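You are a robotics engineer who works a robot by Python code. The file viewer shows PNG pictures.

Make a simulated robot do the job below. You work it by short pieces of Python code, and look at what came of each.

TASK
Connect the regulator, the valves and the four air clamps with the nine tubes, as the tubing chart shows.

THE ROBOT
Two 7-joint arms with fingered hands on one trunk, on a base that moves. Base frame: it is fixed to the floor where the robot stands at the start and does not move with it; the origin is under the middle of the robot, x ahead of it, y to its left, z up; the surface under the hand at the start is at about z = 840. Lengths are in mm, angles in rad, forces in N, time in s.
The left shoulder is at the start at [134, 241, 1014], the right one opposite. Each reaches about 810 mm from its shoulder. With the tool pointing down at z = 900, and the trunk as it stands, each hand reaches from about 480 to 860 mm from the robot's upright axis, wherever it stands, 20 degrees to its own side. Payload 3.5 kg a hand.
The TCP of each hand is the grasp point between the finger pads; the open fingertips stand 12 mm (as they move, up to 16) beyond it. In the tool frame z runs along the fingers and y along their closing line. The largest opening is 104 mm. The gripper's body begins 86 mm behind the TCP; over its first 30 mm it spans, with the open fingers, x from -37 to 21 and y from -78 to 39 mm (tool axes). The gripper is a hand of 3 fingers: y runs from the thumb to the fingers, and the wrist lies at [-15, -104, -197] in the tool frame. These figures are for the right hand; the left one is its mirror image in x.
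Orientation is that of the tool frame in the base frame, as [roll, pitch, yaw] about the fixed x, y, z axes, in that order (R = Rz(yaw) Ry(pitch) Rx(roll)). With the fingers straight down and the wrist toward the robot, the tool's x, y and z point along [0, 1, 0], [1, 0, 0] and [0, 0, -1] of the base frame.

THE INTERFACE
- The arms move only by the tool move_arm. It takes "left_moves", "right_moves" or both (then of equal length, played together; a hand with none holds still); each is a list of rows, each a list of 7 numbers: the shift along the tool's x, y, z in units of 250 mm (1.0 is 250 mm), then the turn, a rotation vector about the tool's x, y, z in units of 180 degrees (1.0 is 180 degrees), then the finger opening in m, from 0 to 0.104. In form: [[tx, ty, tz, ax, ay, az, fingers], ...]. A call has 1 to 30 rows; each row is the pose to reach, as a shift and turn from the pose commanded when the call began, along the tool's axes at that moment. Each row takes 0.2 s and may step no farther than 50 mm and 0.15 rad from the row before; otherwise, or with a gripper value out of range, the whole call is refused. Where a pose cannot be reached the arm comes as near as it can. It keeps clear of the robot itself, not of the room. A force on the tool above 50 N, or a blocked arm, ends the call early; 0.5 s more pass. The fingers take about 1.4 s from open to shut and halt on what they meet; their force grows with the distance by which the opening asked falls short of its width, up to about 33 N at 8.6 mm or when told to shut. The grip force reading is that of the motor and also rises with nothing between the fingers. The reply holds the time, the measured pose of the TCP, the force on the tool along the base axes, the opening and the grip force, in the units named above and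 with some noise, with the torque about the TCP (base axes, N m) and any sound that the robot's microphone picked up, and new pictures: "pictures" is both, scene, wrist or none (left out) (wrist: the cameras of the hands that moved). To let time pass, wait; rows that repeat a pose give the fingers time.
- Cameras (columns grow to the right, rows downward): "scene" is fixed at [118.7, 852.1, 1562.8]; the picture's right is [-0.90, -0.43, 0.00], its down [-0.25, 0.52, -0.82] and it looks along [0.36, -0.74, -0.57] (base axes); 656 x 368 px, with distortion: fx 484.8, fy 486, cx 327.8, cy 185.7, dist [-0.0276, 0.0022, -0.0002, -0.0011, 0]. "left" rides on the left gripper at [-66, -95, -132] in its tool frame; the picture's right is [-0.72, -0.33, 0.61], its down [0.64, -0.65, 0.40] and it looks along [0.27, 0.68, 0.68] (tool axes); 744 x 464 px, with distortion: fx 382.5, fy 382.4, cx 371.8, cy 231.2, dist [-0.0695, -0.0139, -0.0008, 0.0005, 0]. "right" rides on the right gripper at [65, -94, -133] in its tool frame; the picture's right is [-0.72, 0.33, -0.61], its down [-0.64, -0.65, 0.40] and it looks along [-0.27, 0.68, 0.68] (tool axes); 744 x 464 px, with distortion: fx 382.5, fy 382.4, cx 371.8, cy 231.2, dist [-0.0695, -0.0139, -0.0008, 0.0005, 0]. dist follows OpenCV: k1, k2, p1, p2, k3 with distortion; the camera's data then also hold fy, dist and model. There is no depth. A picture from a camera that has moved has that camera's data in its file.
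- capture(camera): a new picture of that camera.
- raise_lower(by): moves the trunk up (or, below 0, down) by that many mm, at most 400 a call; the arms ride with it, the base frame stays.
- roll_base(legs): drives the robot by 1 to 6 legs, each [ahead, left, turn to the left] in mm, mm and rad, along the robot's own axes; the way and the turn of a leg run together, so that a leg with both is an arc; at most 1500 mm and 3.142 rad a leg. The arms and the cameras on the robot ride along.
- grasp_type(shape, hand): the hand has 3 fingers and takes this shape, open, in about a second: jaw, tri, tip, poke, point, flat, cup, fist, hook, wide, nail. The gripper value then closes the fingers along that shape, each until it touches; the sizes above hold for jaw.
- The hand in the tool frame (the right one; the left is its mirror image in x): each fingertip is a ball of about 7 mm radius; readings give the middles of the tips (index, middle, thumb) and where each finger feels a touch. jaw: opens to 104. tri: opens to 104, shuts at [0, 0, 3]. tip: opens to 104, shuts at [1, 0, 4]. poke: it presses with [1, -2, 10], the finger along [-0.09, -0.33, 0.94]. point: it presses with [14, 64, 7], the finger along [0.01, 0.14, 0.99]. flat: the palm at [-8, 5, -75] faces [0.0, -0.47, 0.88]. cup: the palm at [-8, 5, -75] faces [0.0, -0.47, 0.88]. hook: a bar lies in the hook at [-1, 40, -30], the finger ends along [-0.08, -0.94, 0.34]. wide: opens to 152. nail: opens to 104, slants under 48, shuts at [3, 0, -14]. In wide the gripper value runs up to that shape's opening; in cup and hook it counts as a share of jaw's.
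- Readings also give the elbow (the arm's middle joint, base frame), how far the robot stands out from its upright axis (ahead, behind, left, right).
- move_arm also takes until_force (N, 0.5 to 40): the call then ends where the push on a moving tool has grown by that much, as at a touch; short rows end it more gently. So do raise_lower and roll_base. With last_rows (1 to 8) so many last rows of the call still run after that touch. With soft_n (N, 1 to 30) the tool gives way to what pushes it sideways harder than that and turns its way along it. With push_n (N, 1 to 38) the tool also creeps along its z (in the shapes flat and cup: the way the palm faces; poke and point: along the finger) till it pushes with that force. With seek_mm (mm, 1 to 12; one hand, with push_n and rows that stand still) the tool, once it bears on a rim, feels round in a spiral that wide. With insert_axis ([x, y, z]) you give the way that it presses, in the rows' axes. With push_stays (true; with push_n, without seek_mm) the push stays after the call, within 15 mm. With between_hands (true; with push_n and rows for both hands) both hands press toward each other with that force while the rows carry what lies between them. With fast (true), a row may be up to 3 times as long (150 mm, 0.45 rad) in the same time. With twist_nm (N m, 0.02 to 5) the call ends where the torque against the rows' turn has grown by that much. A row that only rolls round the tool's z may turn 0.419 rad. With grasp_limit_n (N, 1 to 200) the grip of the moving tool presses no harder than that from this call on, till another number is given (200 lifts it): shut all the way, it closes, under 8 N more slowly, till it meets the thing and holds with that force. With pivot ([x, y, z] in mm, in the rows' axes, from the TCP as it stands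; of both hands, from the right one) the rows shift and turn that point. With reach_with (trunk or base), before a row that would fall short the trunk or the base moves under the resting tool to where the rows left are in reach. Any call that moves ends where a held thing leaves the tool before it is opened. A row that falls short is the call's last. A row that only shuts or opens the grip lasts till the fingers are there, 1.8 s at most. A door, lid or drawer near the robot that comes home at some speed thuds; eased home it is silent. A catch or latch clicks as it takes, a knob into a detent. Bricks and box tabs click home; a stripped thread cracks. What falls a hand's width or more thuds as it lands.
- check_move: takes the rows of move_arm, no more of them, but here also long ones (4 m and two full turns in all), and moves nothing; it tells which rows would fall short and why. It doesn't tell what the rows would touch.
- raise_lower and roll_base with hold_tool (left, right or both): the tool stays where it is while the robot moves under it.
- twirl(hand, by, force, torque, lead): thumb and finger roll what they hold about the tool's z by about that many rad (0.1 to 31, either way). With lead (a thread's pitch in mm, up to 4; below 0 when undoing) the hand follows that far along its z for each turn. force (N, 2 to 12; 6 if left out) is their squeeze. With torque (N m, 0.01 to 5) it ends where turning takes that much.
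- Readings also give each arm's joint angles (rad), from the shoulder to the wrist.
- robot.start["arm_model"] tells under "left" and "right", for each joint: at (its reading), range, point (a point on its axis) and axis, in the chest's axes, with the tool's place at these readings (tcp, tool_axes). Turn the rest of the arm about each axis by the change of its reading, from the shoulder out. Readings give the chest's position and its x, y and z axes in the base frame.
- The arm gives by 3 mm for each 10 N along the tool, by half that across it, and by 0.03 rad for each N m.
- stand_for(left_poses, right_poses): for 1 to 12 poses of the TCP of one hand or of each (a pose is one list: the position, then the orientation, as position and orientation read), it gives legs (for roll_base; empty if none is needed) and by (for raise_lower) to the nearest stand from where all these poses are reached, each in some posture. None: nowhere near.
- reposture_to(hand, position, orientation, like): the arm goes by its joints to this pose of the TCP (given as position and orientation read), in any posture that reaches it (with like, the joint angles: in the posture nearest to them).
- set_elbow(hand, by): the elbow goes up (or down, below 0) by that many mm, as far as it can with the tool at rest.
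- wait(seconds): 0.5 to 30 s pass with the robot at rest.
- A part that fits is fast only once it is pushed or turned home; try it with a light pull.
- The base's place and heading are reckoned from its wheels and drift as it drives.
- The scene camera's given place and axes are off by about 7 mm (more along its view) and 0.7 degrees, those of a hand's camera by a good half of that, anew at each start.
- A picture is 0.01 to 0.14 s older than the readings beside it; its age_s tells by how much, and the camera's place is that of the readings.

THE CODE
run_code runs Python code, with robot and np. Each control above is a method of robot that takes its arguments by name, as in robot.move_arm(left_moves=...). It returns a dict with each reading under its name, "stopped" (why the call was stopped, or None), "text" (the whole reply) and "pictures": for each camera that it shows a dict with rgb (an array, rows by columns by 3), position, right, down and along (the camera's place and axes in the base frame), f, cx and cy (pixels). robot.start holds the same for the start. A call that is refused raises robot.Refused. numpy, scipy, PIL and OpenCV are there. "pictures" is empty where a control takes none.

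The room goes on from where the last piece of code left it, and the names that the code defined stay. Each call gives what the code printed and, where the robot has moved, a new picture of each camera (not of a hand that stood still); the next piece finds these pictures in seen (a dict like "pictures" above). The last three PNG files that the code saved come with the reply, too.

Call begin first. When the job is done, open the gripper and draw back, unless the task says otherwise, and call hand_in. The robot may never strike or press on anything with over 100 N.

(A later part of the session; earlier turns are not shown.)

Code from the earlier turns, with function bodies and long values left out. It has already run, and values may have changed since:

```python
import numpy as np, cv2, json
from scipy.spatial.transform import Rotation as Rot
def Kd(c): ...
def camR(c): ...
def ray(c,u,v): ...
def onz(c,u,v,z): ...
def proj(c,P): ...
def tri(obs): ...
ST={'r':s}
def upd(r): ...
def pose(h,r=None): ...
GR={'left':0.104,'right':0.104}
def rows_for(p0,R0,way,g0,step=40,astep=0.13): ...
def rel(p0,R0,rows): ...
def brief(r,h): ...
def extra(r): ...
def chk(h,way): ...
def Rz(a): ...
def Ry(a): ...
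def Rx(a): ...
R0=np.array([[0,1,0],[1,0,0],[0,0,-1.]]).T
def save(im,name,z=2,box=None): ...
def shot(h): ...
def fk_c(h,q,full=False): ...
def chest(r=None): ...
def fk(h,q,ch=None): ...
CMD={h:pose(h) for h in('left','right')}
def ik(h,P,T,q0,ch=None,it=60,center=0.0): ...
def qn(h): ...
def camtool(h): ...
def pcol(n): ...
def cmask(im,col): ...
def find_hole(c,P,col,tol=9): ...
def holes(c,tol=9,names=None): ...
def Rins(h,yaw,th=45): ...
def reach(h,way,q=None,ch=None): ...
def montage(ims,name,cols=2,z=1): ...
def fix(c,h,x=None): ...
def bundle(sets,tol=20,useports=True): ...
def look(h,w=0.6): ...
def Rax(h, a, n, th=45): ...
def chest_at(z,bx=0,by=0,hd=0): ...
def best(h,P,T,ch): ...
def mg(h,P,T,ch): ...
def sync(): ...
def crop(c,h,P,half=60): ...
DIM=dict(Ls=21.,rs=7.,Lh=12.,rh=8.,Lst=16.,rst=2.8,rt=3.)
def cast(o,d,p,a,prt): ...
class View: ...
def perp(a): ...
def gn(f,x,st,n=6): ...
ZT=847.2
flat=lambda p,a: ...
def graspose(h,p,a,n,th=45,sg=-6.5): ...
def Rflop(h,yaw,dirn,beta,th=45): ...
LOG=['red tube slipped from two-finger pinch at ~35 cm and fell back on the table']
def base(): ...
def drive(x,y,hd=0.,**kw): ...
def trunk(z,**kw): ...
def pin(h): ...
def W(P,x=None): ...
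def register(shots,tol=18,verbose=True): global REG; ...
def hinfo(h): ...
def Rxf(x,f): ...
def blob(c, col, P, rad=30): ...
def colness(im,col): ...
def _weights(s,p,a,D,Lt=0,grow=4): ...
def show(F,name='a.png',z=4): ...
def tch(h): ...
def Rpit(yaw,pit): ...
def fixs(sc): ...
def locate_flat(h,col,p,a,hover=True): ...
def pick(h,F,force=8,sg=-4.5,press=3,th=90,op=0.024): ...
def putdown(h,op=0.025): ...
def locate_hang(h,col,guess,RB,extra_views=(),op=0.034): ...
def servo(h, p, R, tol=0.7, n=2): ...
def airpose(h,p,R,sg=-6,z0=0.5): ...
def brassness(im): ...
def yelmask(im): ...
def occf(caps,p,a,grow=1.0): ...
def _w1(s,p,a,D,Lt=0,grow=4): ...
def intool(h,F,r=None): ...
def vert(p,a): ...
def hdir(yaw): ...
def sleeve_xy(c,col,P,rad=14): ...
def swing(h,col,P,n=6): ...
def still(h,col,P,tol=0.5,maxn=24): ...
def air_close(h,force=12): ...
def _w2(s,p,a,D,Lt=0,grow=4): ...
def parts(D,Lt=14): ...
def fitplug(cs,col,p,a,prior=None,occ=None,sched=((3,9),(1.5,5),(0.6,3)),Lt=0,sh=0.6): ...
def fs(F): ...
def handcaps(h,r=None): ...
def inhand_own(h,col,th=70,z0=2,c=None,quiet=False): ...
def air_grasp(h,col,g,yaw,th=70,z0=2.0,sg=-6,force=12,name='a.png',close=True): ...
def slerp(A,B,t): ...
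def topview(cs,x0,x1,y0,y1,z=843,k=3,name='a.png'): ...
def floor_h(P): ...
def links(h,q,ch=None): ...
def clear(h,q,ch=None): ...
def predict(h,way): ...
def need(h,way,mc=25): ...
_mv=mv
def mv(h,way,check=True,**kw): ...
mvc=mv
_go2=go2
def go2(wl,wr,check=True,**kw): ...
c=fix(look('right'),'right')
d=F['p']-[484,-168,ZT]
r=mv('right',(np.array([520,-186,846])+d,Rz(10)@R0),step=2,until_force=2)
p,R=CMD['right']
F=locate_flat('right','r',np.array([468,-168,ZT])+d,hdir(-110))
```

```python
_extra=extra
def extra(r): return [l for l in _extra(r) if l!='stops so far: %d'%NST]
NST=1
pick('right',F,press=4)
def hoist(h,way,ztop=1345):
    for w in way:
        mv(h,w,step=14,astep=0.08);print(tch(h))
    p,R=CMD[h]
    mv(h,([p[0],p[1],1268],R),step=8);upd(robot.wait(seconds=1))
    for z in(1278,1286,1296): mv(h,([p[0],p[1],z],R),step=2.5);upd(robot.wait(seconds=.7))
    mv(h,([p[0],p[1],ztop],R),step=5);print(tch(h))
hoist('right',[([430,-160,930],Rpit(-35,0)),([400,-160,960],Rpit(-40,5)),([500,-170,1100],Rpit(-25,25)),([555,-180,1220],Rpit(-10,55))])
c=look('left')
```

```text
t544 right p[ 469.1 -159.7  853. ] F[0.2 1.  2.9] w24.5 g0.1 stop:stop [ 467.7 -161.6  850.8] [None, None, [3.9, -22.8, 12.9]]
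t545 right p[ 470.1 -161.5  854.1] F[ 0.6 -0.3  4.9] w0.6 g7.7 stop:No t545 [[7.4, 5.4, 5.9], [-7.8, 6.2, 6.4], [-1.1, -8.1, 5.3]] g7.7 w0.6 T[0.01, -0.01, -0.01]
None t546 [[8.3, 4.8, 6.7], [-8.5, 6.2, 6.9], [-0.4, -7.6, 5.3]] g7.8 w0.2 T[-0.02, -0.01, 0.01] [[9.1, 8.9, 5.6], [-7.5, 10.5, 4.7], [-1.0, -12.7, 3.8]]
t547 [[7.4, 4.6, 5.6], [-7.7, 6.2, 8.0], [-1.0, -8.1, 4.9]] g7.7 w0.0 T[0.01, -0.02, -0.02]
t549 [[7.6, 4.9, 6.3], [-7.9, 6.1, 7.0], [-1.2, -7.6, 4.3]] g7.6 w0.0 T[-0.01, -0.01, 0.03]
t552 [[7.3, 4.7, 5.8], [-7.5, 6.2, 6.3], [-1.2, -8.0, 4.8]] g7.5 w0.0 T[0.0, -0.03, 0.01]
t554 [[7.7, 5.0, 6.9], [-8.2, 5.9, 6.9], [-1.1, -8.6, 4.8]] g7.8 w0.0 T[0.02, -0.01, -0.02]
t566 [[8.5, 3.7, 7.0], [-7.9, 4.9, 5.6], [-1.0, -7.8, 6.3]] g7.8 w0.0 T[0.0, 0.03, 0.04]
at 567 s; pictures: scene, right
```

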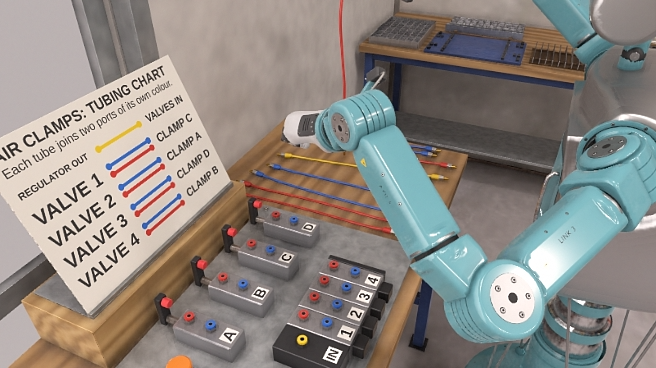

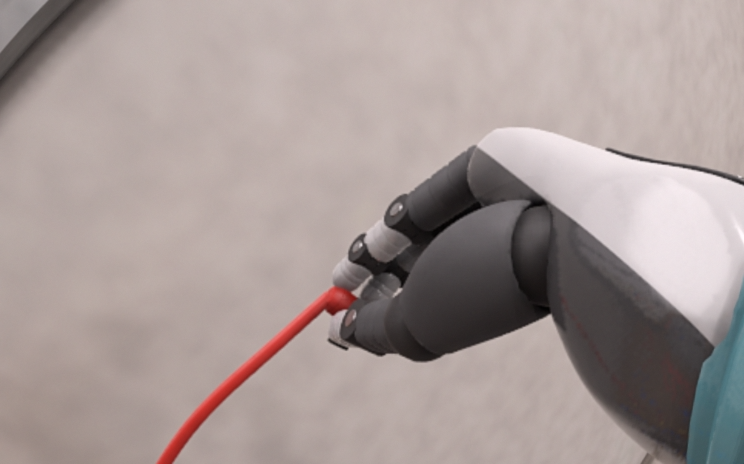

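```python
def Rg(h,psi,th): return Rins(h,psi+(90 if h=='right' else -90),th)
def hang_guess(h,other,col):
    P,R=pose(other);m=1 if other=='right' else -1;top=P+R@[17*m,-1,4];z=top[2]-412
    c=fix(look(h),h);b=blob(c,col,np.r_[top[:2],z+9],45);g=onz(c,b[0],b[1],z+9)-[0,0,9];print('guess',g,'top',top,round(b[2],1));return g
def air_locate(h,col,g,RB):
    m=1 if h=='right' else -1;down=np.array([0,0,-1.]);Rv=Rins(h,RB,50)
    mv(h,(g-Rv@[25*m,-50,105],Rv,0.034));ca=fix(look(h),h)
    b=blob(ca,col,g+[0,0,9],38);o,d=ray(ca,b[0],b[1]);ca=still(h,col,o+d*((g-o)@d))
    mv(h,[(g-Rv@[30*m,40,115],Rv),(g-Rv@[35*m,115,85],Rv)]);cb=fix(look(h),h)
    cs=[ca,cb];bs=[blob(x,col,g+[0,0,9],38) for x in cs];P0,e=tri([(x,b[0],b[1]) for x,b in zip(cs,bs)])
    F=fitplug(cs,col,P0-[0,0,9],down,vert);print('hang',e,fs(F))
    if F['cost']>90 or max(e)>3.5: show(F);raise RuntimeError('bad fit')
    return F
g=hang_guess('left','right','r')
mv('left',([480,30,1030],Rins('left',-80,50)))
F=air_locate('left','r',g,-80);show(F)
for psi in(0,-20,20):
    RB=Rg('left',psi,-28);print(psi,ik('left',F['p'],RB,qn('left'),center=.3)[:4])
```

```text
guess [ 553.6 -165.5  927.4] top [ 562.2 -162.4 1339.4] 8.1
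  raising elbow: left arm clearance 43 q [ 1.1  0.3 -0.8  1.3  0.8 -0.8  1.1]
waited 7
hang [0.6, 0.6] p[ 561.  -168.7  918.8] a[ -0.4   0.8 -57.3] cost 7.7 off[0.5, 0.6] dr[-0.  -0.2] b[0.51, 0.76]
0 (array([ 1.5, -0.4, -1.5,  0.6,  0.5, -1.5,  0.9]), np.float64(45.412681116610464), 0.03591712327197622, np.float64(0.018065607235573822))
-20 (array([ 1.5, -0.4, -1.6,  0.5,  0.7, -1.2,  0.6]), np.float64(4.311115264060135), 0.009931527870027363, np.float64(0.0))
20 (array([ 1.6, -0.4, -1.8,  0.5,  0.9, -1.5,  1.2]), np.float64(80.17374969876688), 0.1073357998786387, np.float64(0.0))
at 580 s; pictures: scene, left, a.png
```

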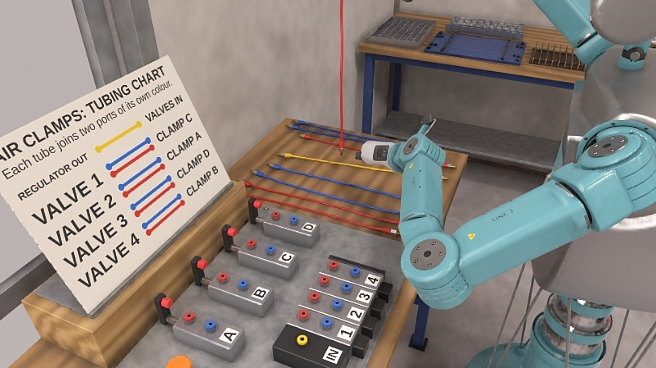

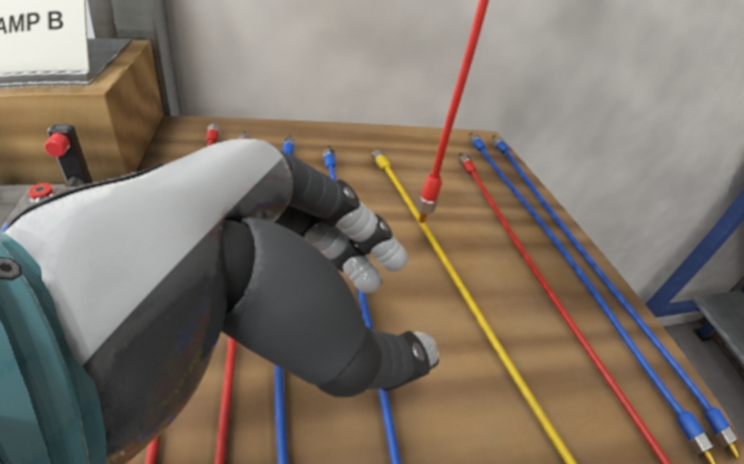

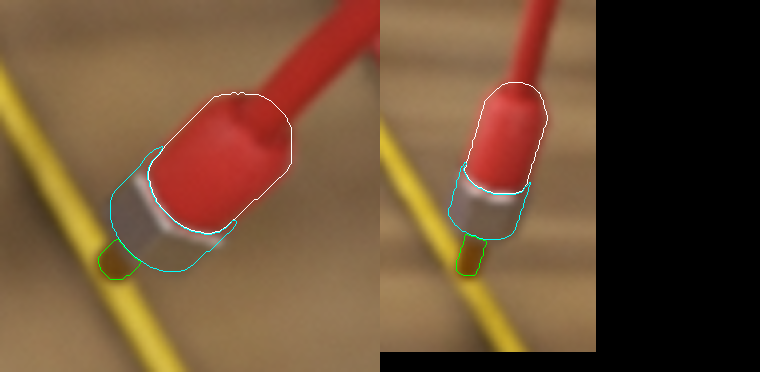

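```python
def air_take(h,col,F,RB,z0=3.5,sg=-8,close=True,force=10,name='a.png',y0=-0.8,op=0.03):
    down=np.array([0,0,-1.]);m=1 if h=='right' else -1
    n=RB[:,2]*[1,1,0];n/=np.linalg.norm(n)
    ap=lambda p:p+[0,0,-sg]-RB@np.array([0.3*m,y0,z0])
    gp=ap(F['p'])
    mv(h,[(gp-n*75+[0,0,10],RB,op),(gp-n*35,RB)]);servo(h,gp-n*35,RB,1.5,1);mv(h,[(CMD[h][0]+n*35,CMD[h][1])],step=10);fc=still(h,col,F['p']+[0,0,10])
    d=F['p']-fc['position'];d/=np.linalg.norm(d)
    F2=fitplug([fc],col,F['p'],down,lambda p,a:vert(p,a)+[(p-F['p'])@d*5],occ=[occf(handcaps(h)[:3],F['p'],down)],sched=((2,6),(1.5,5),(0.6,3)));print('near',fs(F2))
    if F2['cost']>45: show(F2,name);raise RuntimeError('bad fit 2')
    P,R=pose(h);tg=ap(F2['p']);print('nudge',tg-P)
    if np.linalg.norm(tg-P)>0.8: servo(h,tg,RB,0.8,1)
    if close: air_close(h,force)
    return F2
RB=Rg('left',0,25)
F2=air_take('left','r',F,RB,force=8);print(ST['r']['left_fingertips'],tch('right'))
c=shot('left');montage([F2['vs'][0].over(F2['p'],F2['a'],DIM,4),cv2.resize(c['rgb'][240:370,330:460],None,fx=4,fy=4,interpolation=cv2.INTER_CUBIC)],'a.png',2)
```

```text
waited 4
near p[ 562.2 -165.2  919.4] a[  0.3   0.4 -57.3] cost 1.7 off[0.0] dr[-0.5] b[12910.7]
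nudge [ 2.8  4.1 -1.7]
t590 [[-4.5, 4.8, 2.2], [5.3, 4.4, 4.7], [-0.1, -6.9, 3.5]] g5.0 w6.9 T[-0.03, -0.03, 0.03]
t592 [[-5.4, 5.6, 2.8], [6.5, 4.6, 5.1], [-0.4, -6.5, 3.1]] g7.9 w6.6 T[0.01, 0.0, 0.02]
[[-9.3, 7.9, 3.7], [9.7, 8.9, 4.1], [0.0, -11.6, 1.9]] t592 [[8.0, 4.9, 5.9], [-7.7, 4.9, 6.7], [-1.0, -7.7, 7.4]] g8.4 w0.3 T[0.0, 0.0, -0.04]
at 592 s; pictures: scene, left, a.png
```

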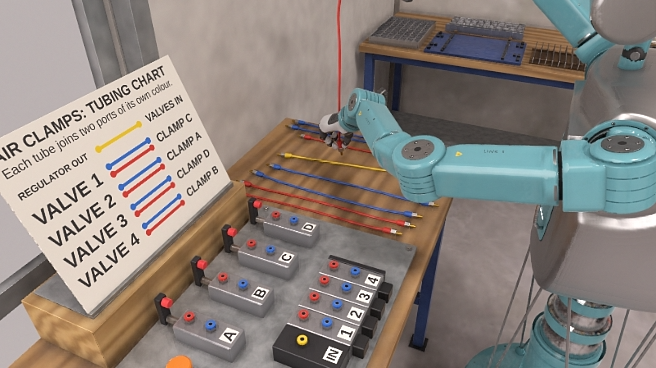

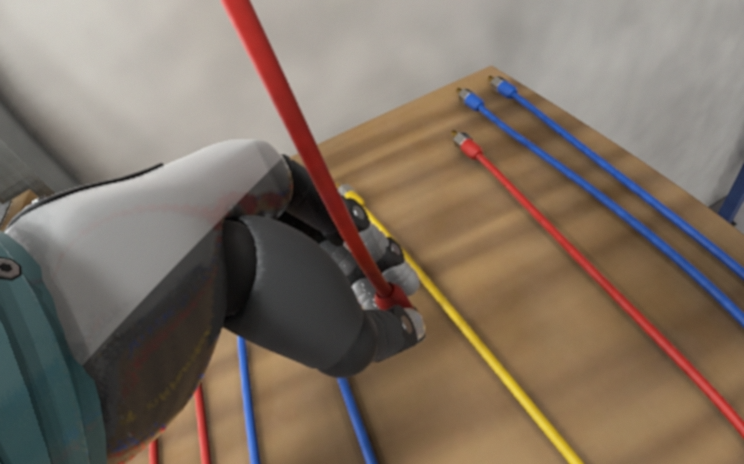

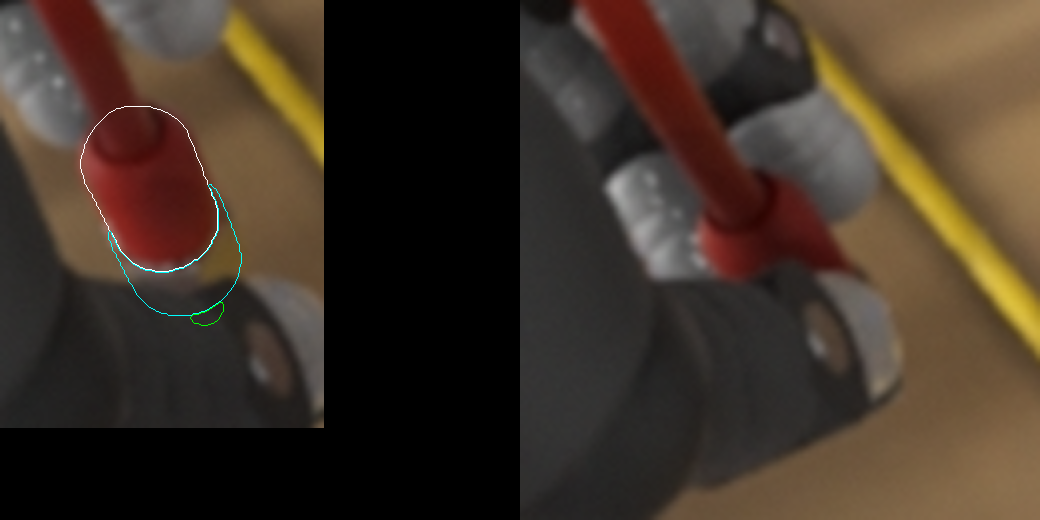

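```python
ims=[]
for f in(12,16,20,25):
    mv('left',[(*CMD['left'],0.0),(*CMD['left'],0.0)],grasp_limit_n=f,strict=False);upd(robot.wait(seconds=1.5));print(f,tch('left'),ST['r']['left_fingertips']);ims.append(shot('left'))
    T=ST['r'].get('left_touch')
    if not T or not all(T): break
montage([x['rgb'][240:370,330:460] for x in ims],'a.png',4,3);print(tch('right'))
```

```text
12 t594 [[-6.3, 5.2, 1.4], [6.7, 6.0, 6.0], [-0.5, -5.2, 2.7]] g11.8 w6.1 T[-0.02, 0.0, -0.03] [[-9.0, 5.4, 3.1], [9.3, 9.0, 3.9], [-1.4, -9.7, 1.0]]
16 t596 [[-6.7, 5.3, 0.1], [6.3, 5.8, 6.0], [-0.4, -5.8, 4.1]] g15.9 w5.2 T[0.01, -0.03, -0.01] [[-8.3, 5.7, 2.4], [9.0, 9.7, 3.7], [-1.4, -9.7, 1.0]]
20 t598 [[-6.6, 7.8, 5.1], [6.0, 4.8, 10.9], [-4.4, -0.2, 5.1]] g19.3 w3.1 T[0.01, 0.0, 0.0] [[-9.2, 7.1, 4.1], [8.9, 7.1, 3.2], [-8.2, -1.8, 0.6]]
25 t601 [[-2.7, 15.2, -8.8], [9.1, 11.6, -9.5], None] g25.2 w0.2 T[-0.02, 0.03, -0.01] [[-8.4, 7.9, 3.2], [9.3, -7.8, -2.8], [-2.8, 3.6, -2.9]]
t601 [[7.9, 3.5, 6.2], [-7.7, 5.3, 6.3], [-1.2, -8.3, 6.1]] g7.9 w0.3 T[-0.04, -0.03, -0.02]
at 601 s; pictures: scene, left, a.png
```

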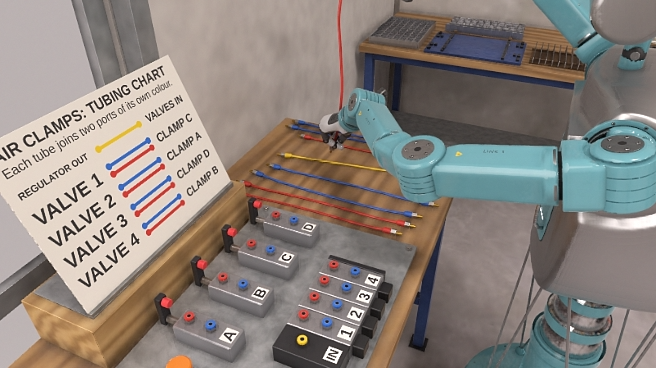

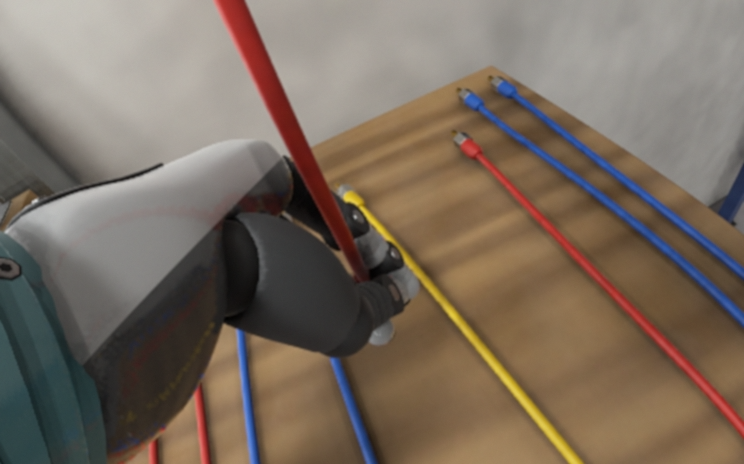

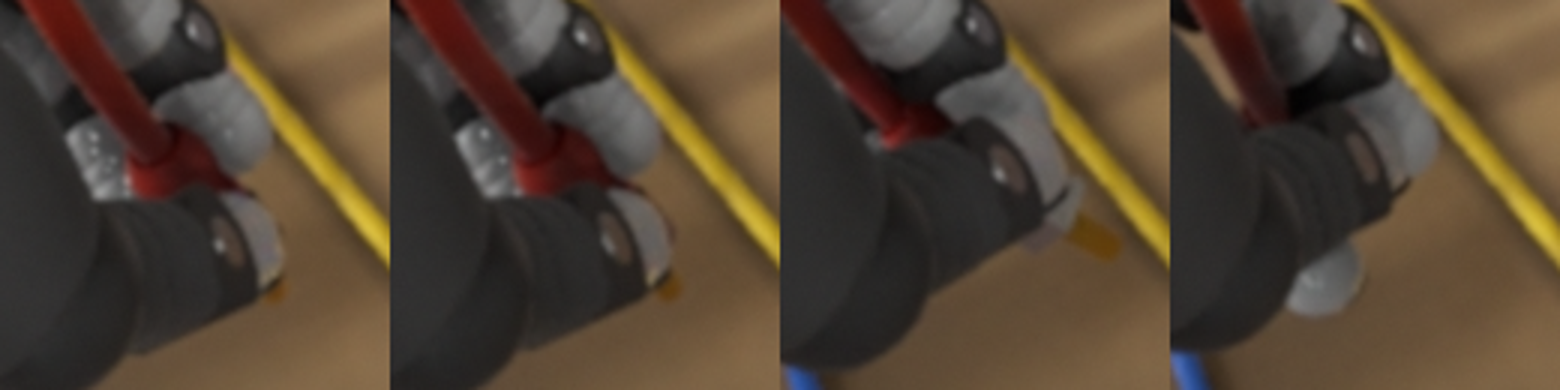

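```python
def release(h,op=0.03,back=55):
    p,R=CMD[h];mv(h,[(p,R,op),(p,R,op)],strict=False,grasp_limit_n=10)
    if back:
        n=R[:,2]*[1,1,0];n/=np.linalg.norm(n);mv(h,[(p-n*back+[0,0,5],R)],step=10)
release('left');upd(robot.wait(seconds=3))
F=air_locate('left','r',F['p'],-80)
RB=Rg('left',0,22)
F2=air_take('left','r',F,RB,force=10,z0=3);print(ST['r']['left_fingertips'],tch('right'))
c=shot('left');montage([F2['vs'][0].over(F2['p'],F2['a'],DIM,4),cv2.resize(c['rgb'][240:370,330:460],None,fx=4,fy=4,interpolation=cv2.INTER_CUBIC)],'a.png',2)
```

```text
waited 5
  > ['heard: thud', 'stopped in row 6 (right hand): the held thing left the tool; the commanded pose is now the measured one']
  ! left 1.9 0.003 stopped in row 6 (right hand): the held thing left the tool; the commanded pose is now the measured one [ 433.8 -100.9  946.5] [1.033, 0.602, -1.154, 2.0, 0.41, -0.948, 1.861]
Traceback (most recent call last):
  File "code84", line 7, in <module>
    F=air_locate('left','r',F['p'],-80)
  File "code81", line 10, in air_locate
    mv(h,[(g-Rv@[30*m,40,115],Rv),(g-Rv@[35*m,115,85],Rv)]);cb=fix(look(h),h)
    ~~^^^^^^^^^^^^^^^^^^^^^^^^^^^^^^^^^^^^^^^^^^^^^^^^^^^^^
  File "code79", line 12, in mv
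    r=_mv(h,way,**kw);m=clear(h,qn(h))
  File "code56", line 17, in mv
    if strict: raise RuntimeError('move fell short')
               ^^^^^^^^^^^^^^^^^^^^^^^^^^^^^^^^^^^^^
RuntimeError: move fell short
at 614 s; pictures: scene, left
```

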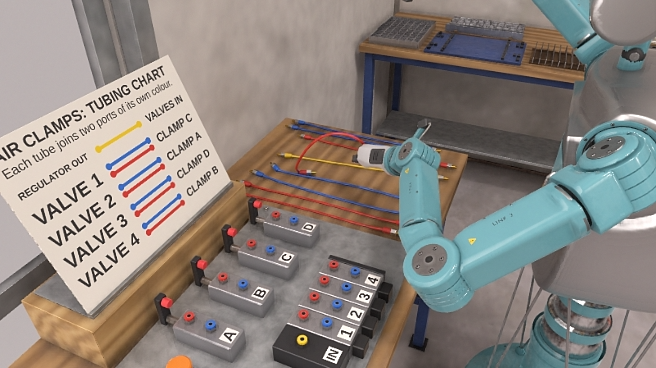

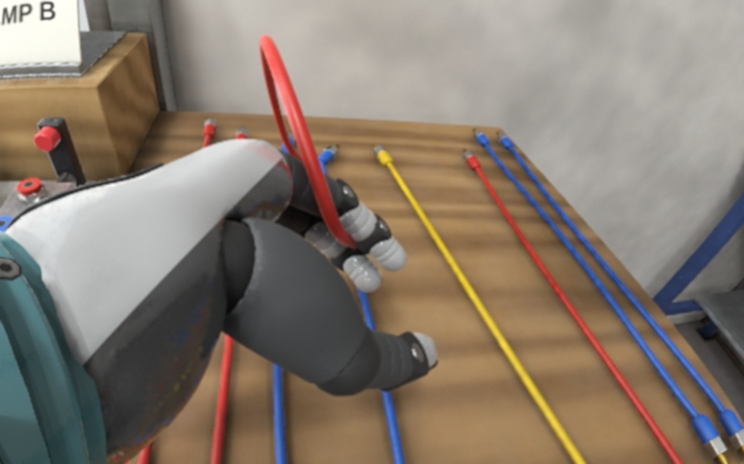

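```python
LOG.append('same red tube slipped from right hand (hanging, ~50 cm) and fell on the table')
sync();upd(robot.wait(seconds=2));print(tch('left'));c=shot('left')
mv('right',[([520,-300,1200],Rpit(-10,30),0.03),([520,-260,1040],Rpit(0,0))],grasp_limit_n=5);c=look('right');cl=shot('left')
montage([cl],'a.png',1)
```

```text
t617 [[-6.4, 34.7, -7.5], [7.5, 38.1, -6.5], None] g0.1 w33.3 T[0.0, 0.04, -0.02]
at 620 s; pictures: scene, right, a.png
```

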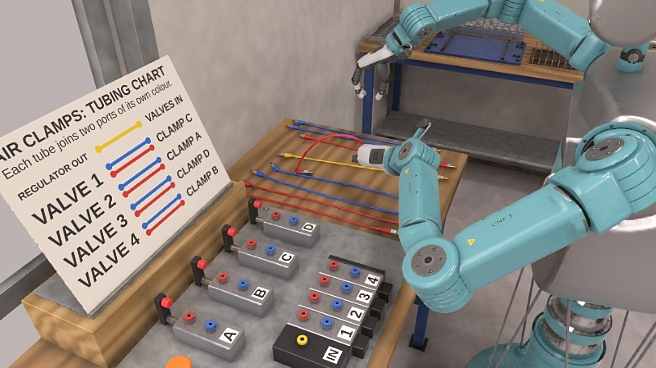

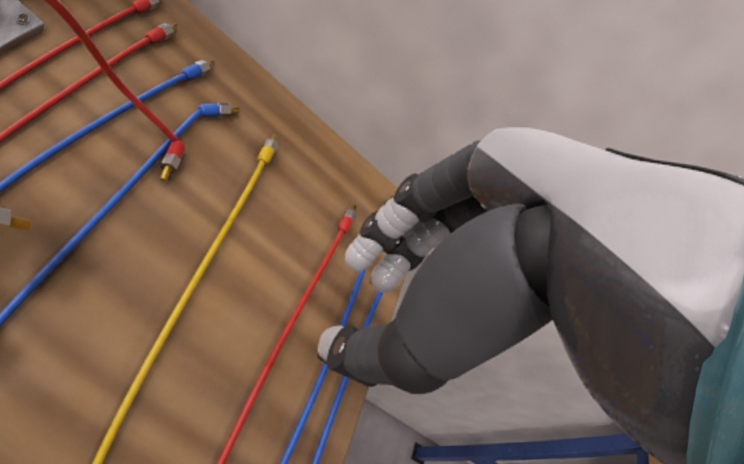

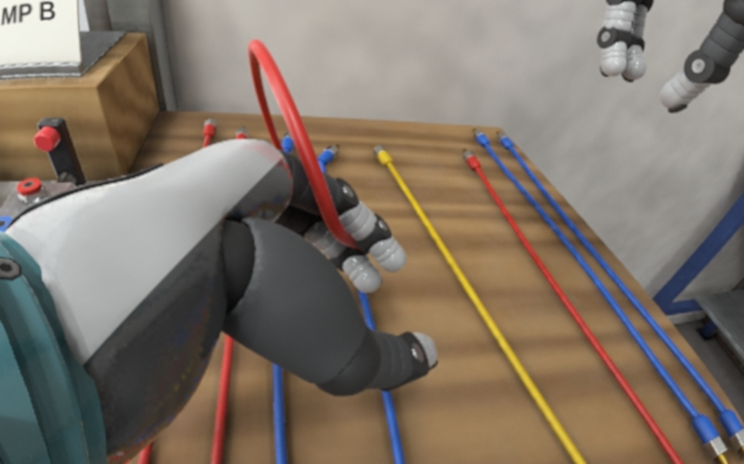

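```python
mv('right',[([470,-290,1000],Rins('right',100,50))]);c=look('right');save(c,'a.png',3,(0,50,400,400))
save(shot('scene'),'b.png',6,(270,110,440,210))
```

```text
at 623 s; pictures: scene, right, a.png, b.png
```

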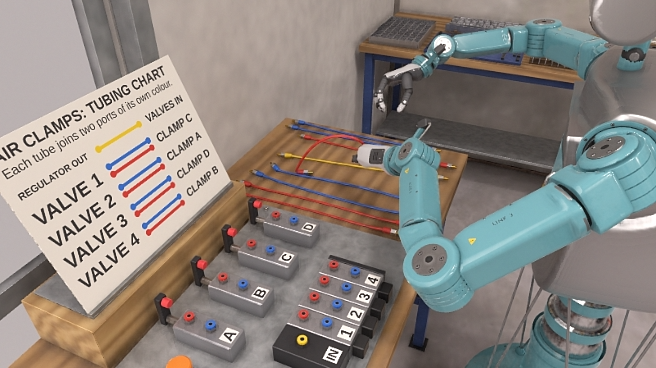

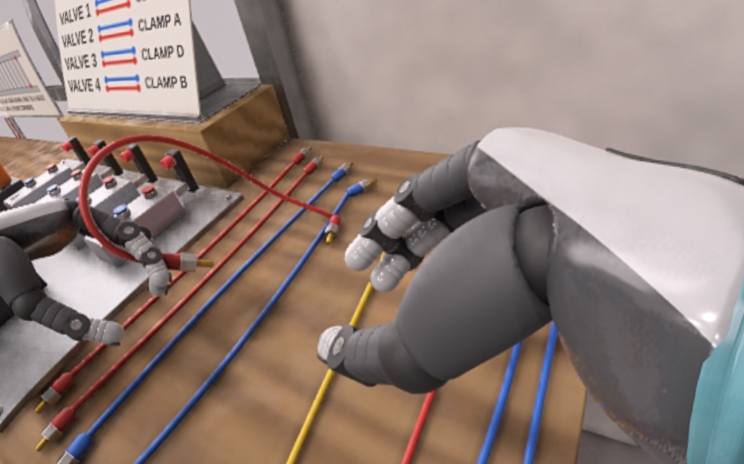

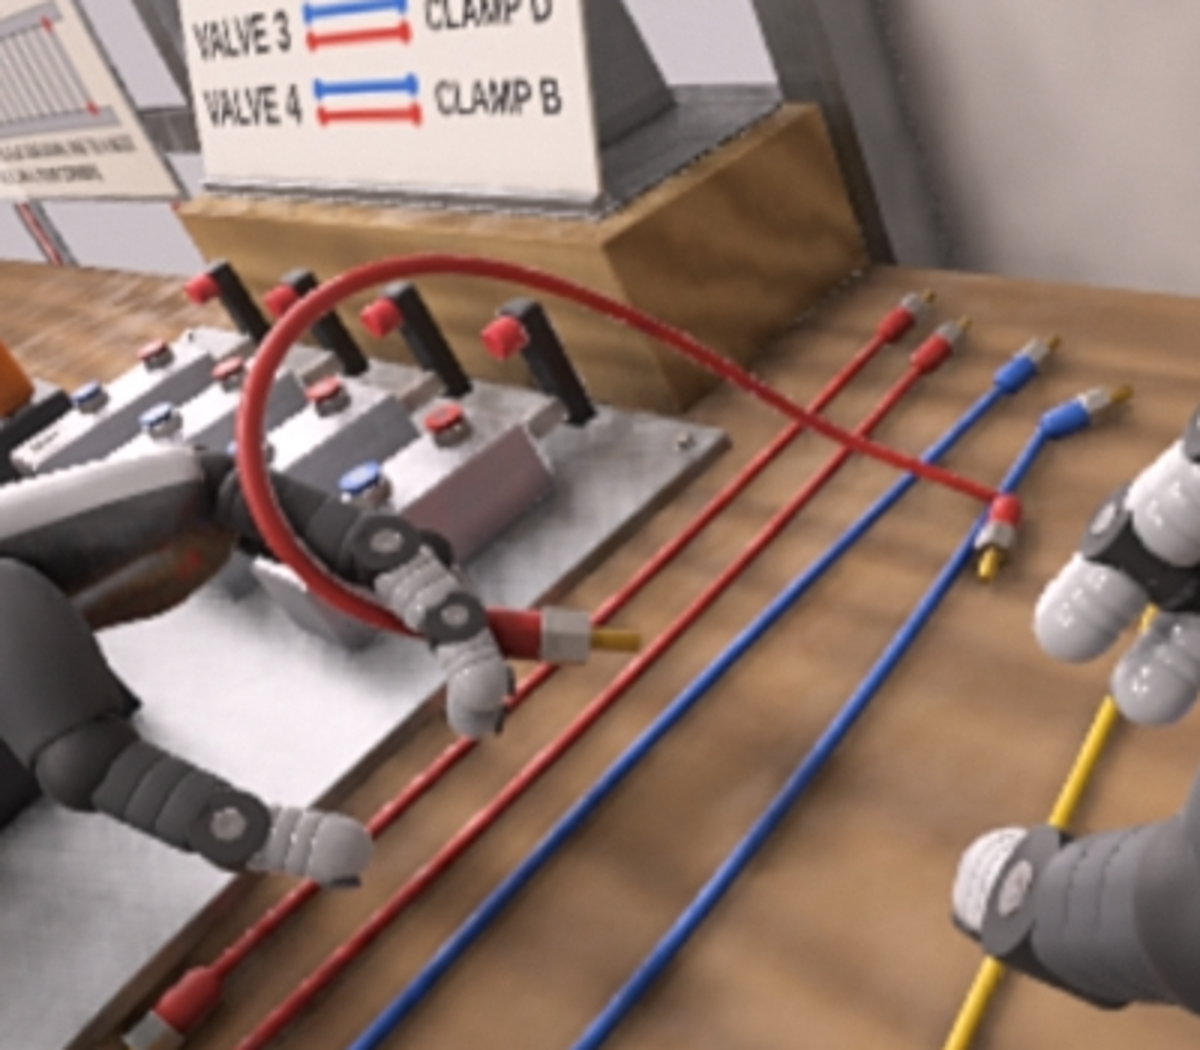

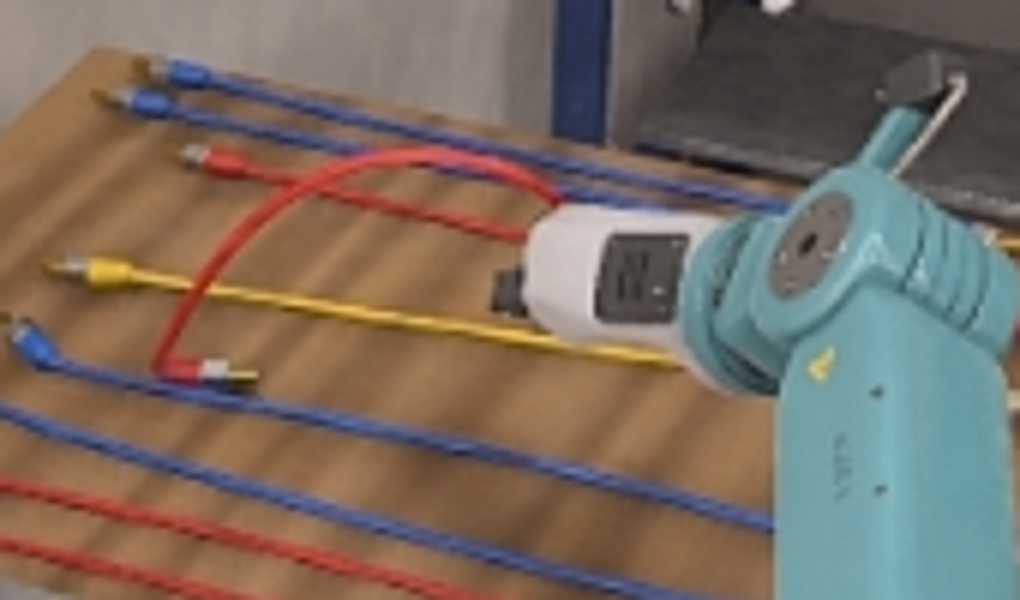

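```python
p,R=CMD['left']
mv('left',[([430,-150,920],Rins('left',-85,35)),([410,-165,878],Rins('left',-90,20))],step=10,astep=0.05);print(tch('left'))
ca=look('right')
upd(robot.grasp_type(shape='tip',hand='left'));GR['left']=0.104;print(tch('left'))
cb=look('right');montage([ca,cb],'a.png',2)
```

```text
t626 [[-5.0, 35.4, -8.8], [5.7, 37.8, -7.6], None] g0.2 w32.4 T[0.02, 0.05, 0.0]
t627 None g0.1 w95.7 T[-0.03, 0.0, 0.01]
at 628 s; pictures: scene, left, a.png
```

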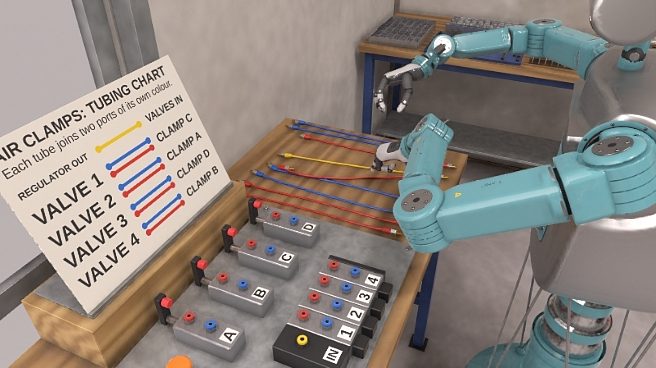

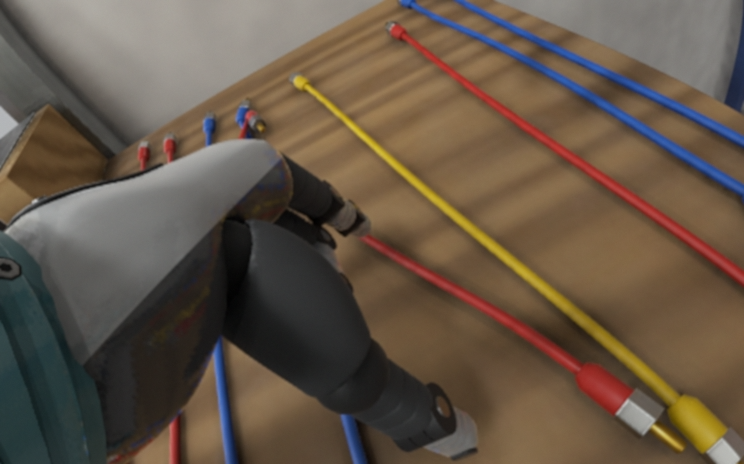

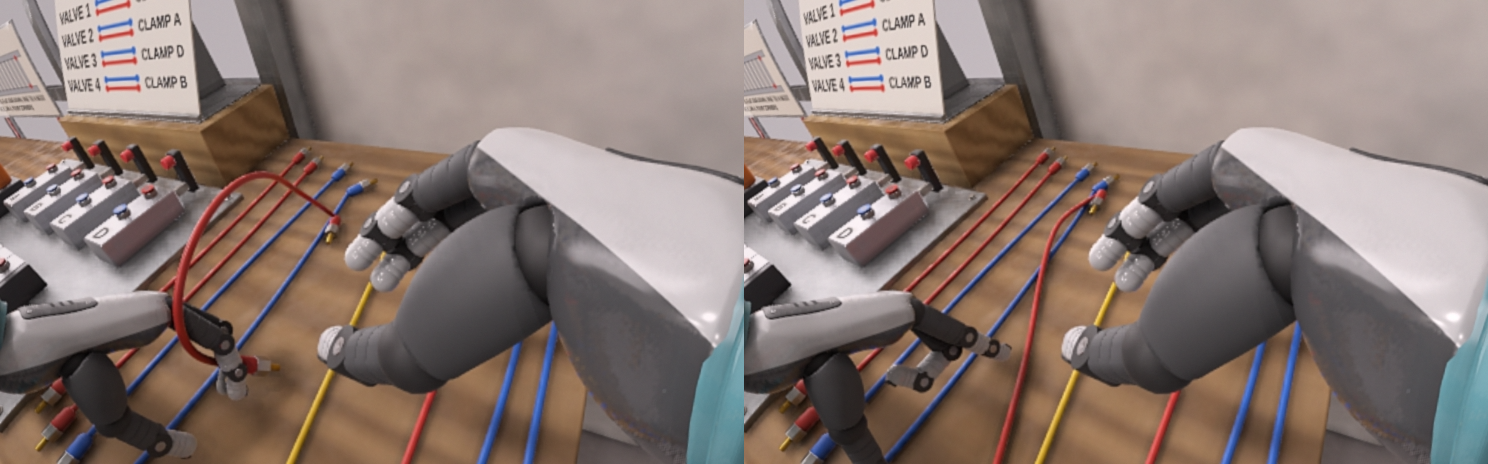

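```python
p,R=CMD['left'];mv('left',[(p+[0,0,60],R),([420,100,1130],Rins('left',-85,40),0.03)])
mv('right',[([560,-250,1080],Rpit(20,0))])
upd(robot.grasp_type(shape='tip',hand='right'));GR['right']=0.104;mv('right',(*CMD['right'],0.03))
drive(-10,130);trunk(1075)
cl=fix(look('left'),'left');register([cl]);print(clear('left',qn('left')),clear('right',qn('right')),pose('left')[0],pose('right')[0])
```

```text
base [-16.0, 127.1, 0.003] None []
chest [75.2, 130.2, 1075.4] None
REG [-1.26, 3.34, 0.16, 0.3] n 3 rms 0.12
38.99154504702619 139.66894537167832 [ 501.8  329.  1024.3] [643.8 -18.7 975.7]
at 642 s; pictures: scene, right, left
```

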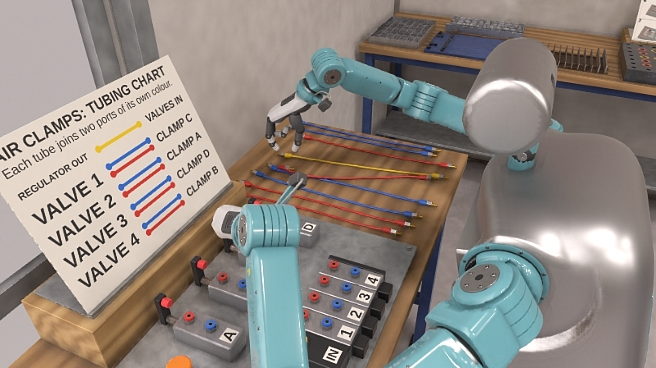

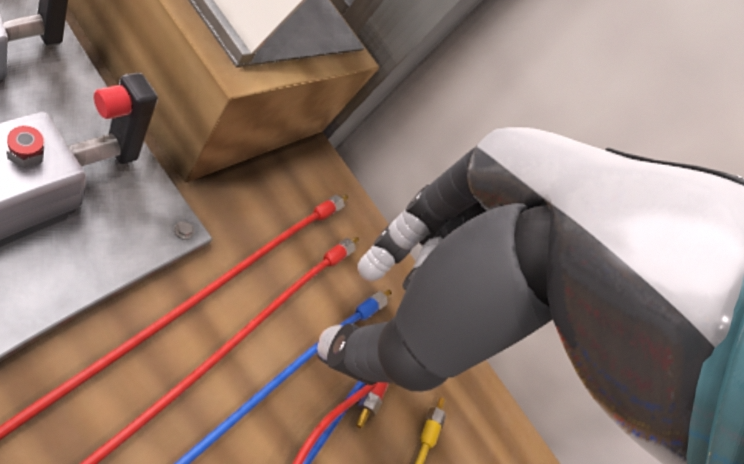

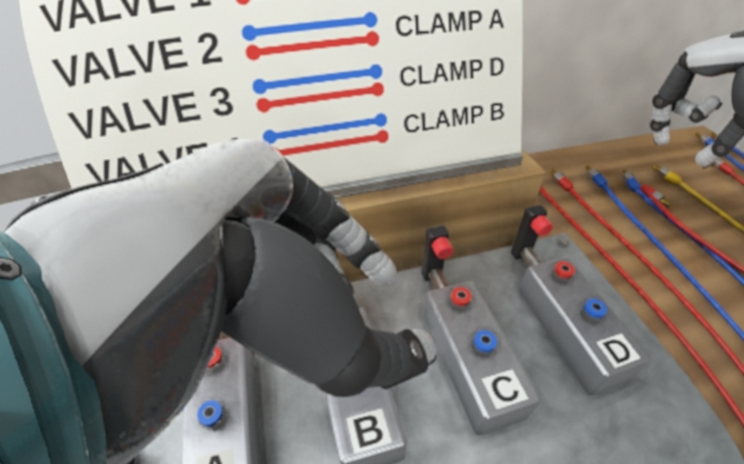

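```python
upd(robot.set_elbow(hand='left',by=100));mv('left',([490,380,1080],Rins('left',-85,40)));print(clear('left',qn('left')))
c=fix(look('right'),'right');F=fitplug([c],'r',W([786,38,ZT]),hdir(3),flat);print(fs(F))
def pick45(h,F,col,force=5,th=45,sg=-6.5):
    a=F['a']*[1,1,0];a/=np.linalg.norm(a)
    gp,gR=graspose(h,np.r_[F['p'][:2],ZT],a,[0,0,-1],th,sg)
    mv(h,[(gp+[0,0,80]-a*10,gR,0.027),(gp+[0,0,25],gR)]);c=fix(look(h),h)
    F2=fitplug([c,F['vs'][0].c],col,F['p'],F['a'],flat,sched=((1.5,5),(0.6,3)));print(fs(F2))
    a=F2['a']*[1,1,0];a/=np.linalg.norm(a);gp,gR=graspose(h,np.r_[F2['p'][:2],ZT],a,[0,0,-1],th,sg)
    P,R=pose(h);e=CMD[h][0]-P
    mv(h,[(gp+e+[0,0,8],gR)])
    r=mv(h,(gp+e+[0,0,-4],gR),step=2,until_force=2.0);print(brief(r,h)[:70],gp,r.get(h+'_touch'))
    p,R=CMD[h]
    r=mv(h,[(p,R,0.0),(p,R,0.0)],grasp_limit_n=force);print(brief(r,h)[:70],tch(h))
    r=mv(h,(p+[0,0,24],R),step=8);print(tch(h),r[h+'_fingertips'])
pick45('right',F,'r')
```

```text
168.7554094239399
p[783.3  43.4 847.2] a[57.2  3.3 -0.1] cost 1.2 off[0.0] dr[0.2] b[0.21]
p[782.8  44.1 847.6] a[57.2  3.5 -0.2] cost 5.2 off[0.8, 0.7] dr[-0.5  0.2] b[0.08, 0.21]
t652 right p[772.8  44.9 851. ] F[-1.1 -0.2  1.9] w24.6 g0.2 stop:stop [774.   44.1 850. ] [None, None, [3.3, -25.3, 12.2]]
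t653 right p[771.8  43.8 851.9] F[0.2 0.3 0.5] w3.3 g3.5 stop:None t653 [[0.7, 8.5, 5.2], None, [-0.1, -6.7, 4.7]] g3.5 w3.3 T[0.05, 0.01, 0.04]
t654 [[1.0, 7.3, 5.3], None, [1.2, -6.6, 4.3]] g2.7 w8.2 T[0.0, 0.0, 0.03] [[1.8, 11.5, 3.7], [-7.8, -3.0, -53.1], [-0.8, -12.7, 2.2]]
at 654 s; pictures: scene, right, left
```

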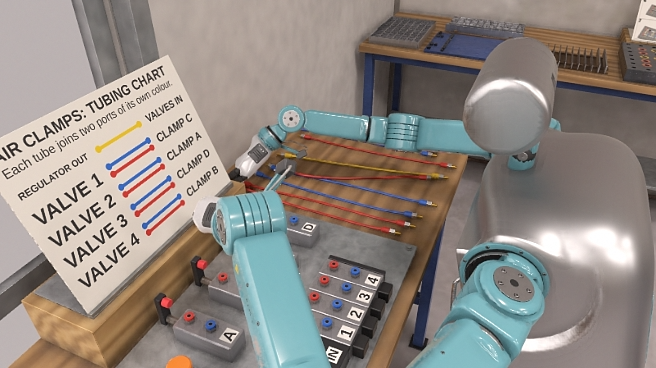

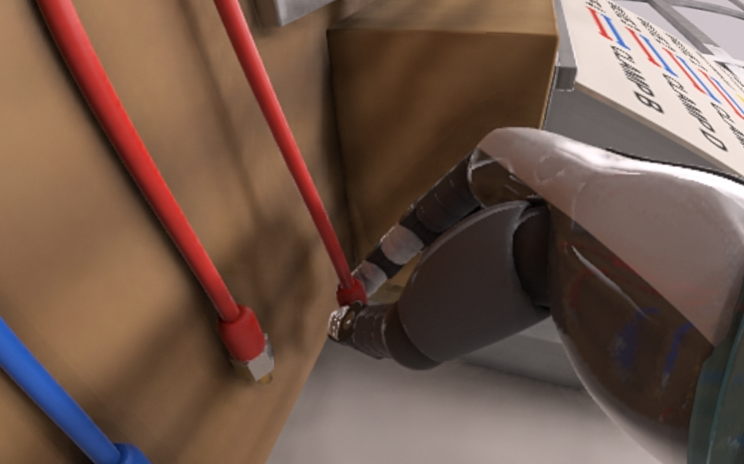

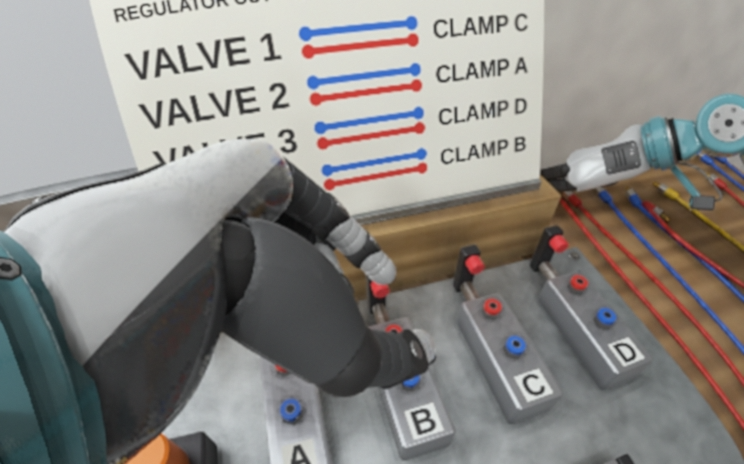

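```python
RI=Rins('right',90,45);p,R=CMD['right']
for w in[([730,35,930],R),([660,40,975],slerp(R,RI,0.5)),([590,95,975],RI)]:
    mv('right',w,step=14,astep=0.07);print(tch('right'))
cl=look('left');cr=shot('right')
```

```text
t656 [[1.1, 7.2, 5.8], None, [0.7, -6.7, 4.0]] g2.9 w8.2 T[-0.01, -0.02, -0.02]
t659 [[0.7, 6.4, 5.5], None, [1.2, -6.6, 3.6]] g3.1 w8.3 T[0.0, -0.02, 0.01]
  > ['heard: thud', 'stopped in row 12 (right hand): the held thing left the tool; the commanded pose is now the measured one']
  ! right 32.7 0.372 stopped in row 12 (right hand): the held thing left the tool; the commanded pose is now the measured one [615.2  74.1 974.5] [1.435, 0.585, -0.88, 1.726, 1.107, -1.086, 0.853]
Traceback (most recent call last):
  File "code90", line 4, in <module>
    mv('right',w,step=14,astep=0.07);print(tch('right'))
    ~~^^^^^^^^^^^^^^^^^^^^^^^^^^^^^^
  File "code79", line 12, in mv
    r=_mv(h,way,**kw);m=clear(h,qn(h))
  File "code56", line 17, in mv
    if strict: raise RuntimeError('move fell short')
               ^^^^^^^^^^^^^^^^^^^^^^^^^^^^^^^^^^^^^
RuntimeError: move fell short
at 662 s; pictures: scene, right
```

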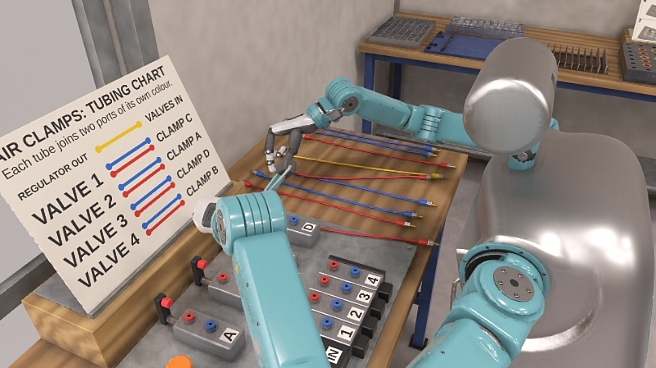

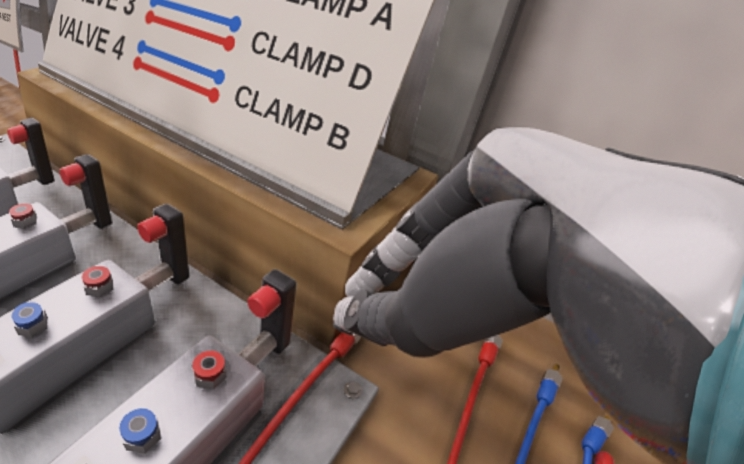

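```python
LOG.append('second red tube: plug slipped from pinch, fell ~12 cm on board corner')
sync();mv('right',[([660,-30,980],Rpit(25,0),0.03)]);c=fix(look('right'),'right')
F=fitplug([c],'r',W([765,-4,ZT]),hdir(3),flat);print(fs(F))
mv('left',([600,230,1020],Rins('left',-100,50)))
pick45('right',F,'r',force=6)
p,R=CMD['right'];pp=np.array([700,-10,895.]);mv('right',(pp,R),step=10)
RI=Rins('right',90,45);ims=[];imr=[]
try:
    for t in(0,.2,.35,.5,.6,.7,.8,.9,1):
        mv('right',(pp,slerp(R,RI,t)),astep=0.05);r=upd(robot.wait(seconds=2));print(t,tch('right'),r['right_mean force'],r['right_fingertips'][0],r['right_fingertips'][2])
        ims.append(crop(shot('left'),'left',pp-[20,0,0],80));imr.append(shot('right')['rgb'][180:440,220:480])
except RuntimeError as e: print(e)
montage(ims,'a.png',5,2.4);montage(imr,'b.png',5,1.5)
```

```text
p[762.7   4.  847.2] a[57.3  1.1  0. ] cost 6.0 off[0.0] dr[0.] b[0.39]
p[762.8   3.9 847.3] a[57.3  1.1 -0.1] cost 8.4 off[0.2, 0.2] dr[-0.6  0. ] b[0.04, 0.39]
t672 right p[756.6   5.  851.3] F[0.3 0.5 0.5] w26.0 g0.0 stop:stopped [754.    4.2 850. ] [[2.5, 22.4, 13.5], None, None]
t673 right p[756.6   5.9 851.3] F[-0.5  0.7  0.8] w8.2 g6.0 stop:None t673 [[0.2, 8.2, 8.3], None, [-0.4, -8.3, 5.8]] g6.0 w8.2 T[0.02, -0.01, 0.01]
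t674 [[1.4, 5.9, 5.9], None, [0.2, -7.7, 5.4]] g6.2 w8.3 T[-0.01, 0.03, -0.02] [[0.7, 9.5, 4.4], [-7.5, -2.4, -57.0], [0.2, -13.4, 3.5]]
0 t678 [[-0.1, 5.7, 5.6], None, [1.4, -8.3, 4.2]] g6.0 w8.0 T[0.01, -0.04, 0.02] [0.25, 0.13, -0.25] [1.2, 10.7, 3.5] [0.3, -13.2, 2.6]
0.2 t682 [[0.9, 6.1, 5.9], None, [1.0, -7.6, 4.9]] g6.3 w8.0 T[-0.02, 0.01, 0.02] [0.21, -0.08, -0.25] [1.9, 9.9, 3.1] [0.3, -13.2, 2.6]
0.35 t686 [[1.3, 6.0, 5.4], None, [1.3, -8.2, 4.9]] g5.8 w7.9 T[0.03, -0.02, 0.0] [0.06, -0.09, -0.35] [1.9, 9.9, 3.1] [0.3, -13.2, 2.6]
0.5 t690 [[1.6, 5.6, 4.9], None, [0.7, -8.4, 3.8]] g5.8 w7.9 T[0.02, -0.01, 0.01] [0.01, 0.17, -0.18] [1.9, 9.9, 3.1] [0.3, -13.2, 2.6]
0.6 t694 [[1.4, 5.9, 4.9], None, [1.7, -8.2, 3.8]] g6.2 w7.9 T[-0.01, -0.01, 0.0] [0.02, -0.03, -0.27] [1.6, 9.6, 3.5] [0.3, -13.2, 2.6]
  > ['stopped in row 5 (right hand): the held thing left the tool; the commanded pose is now the measured one']
  ! right 1.4 0.072 stopped in row 5 (right hand): the held thing left the tool; the commanded pose is now the measured one [699.9  -9.7 893.6] [1.401, 0.567, -0.888, 1.257, 1.372, -0.901, -0.005]
move fell short
at 695 s; pictures: scene, right, left, a.png, b.png
```

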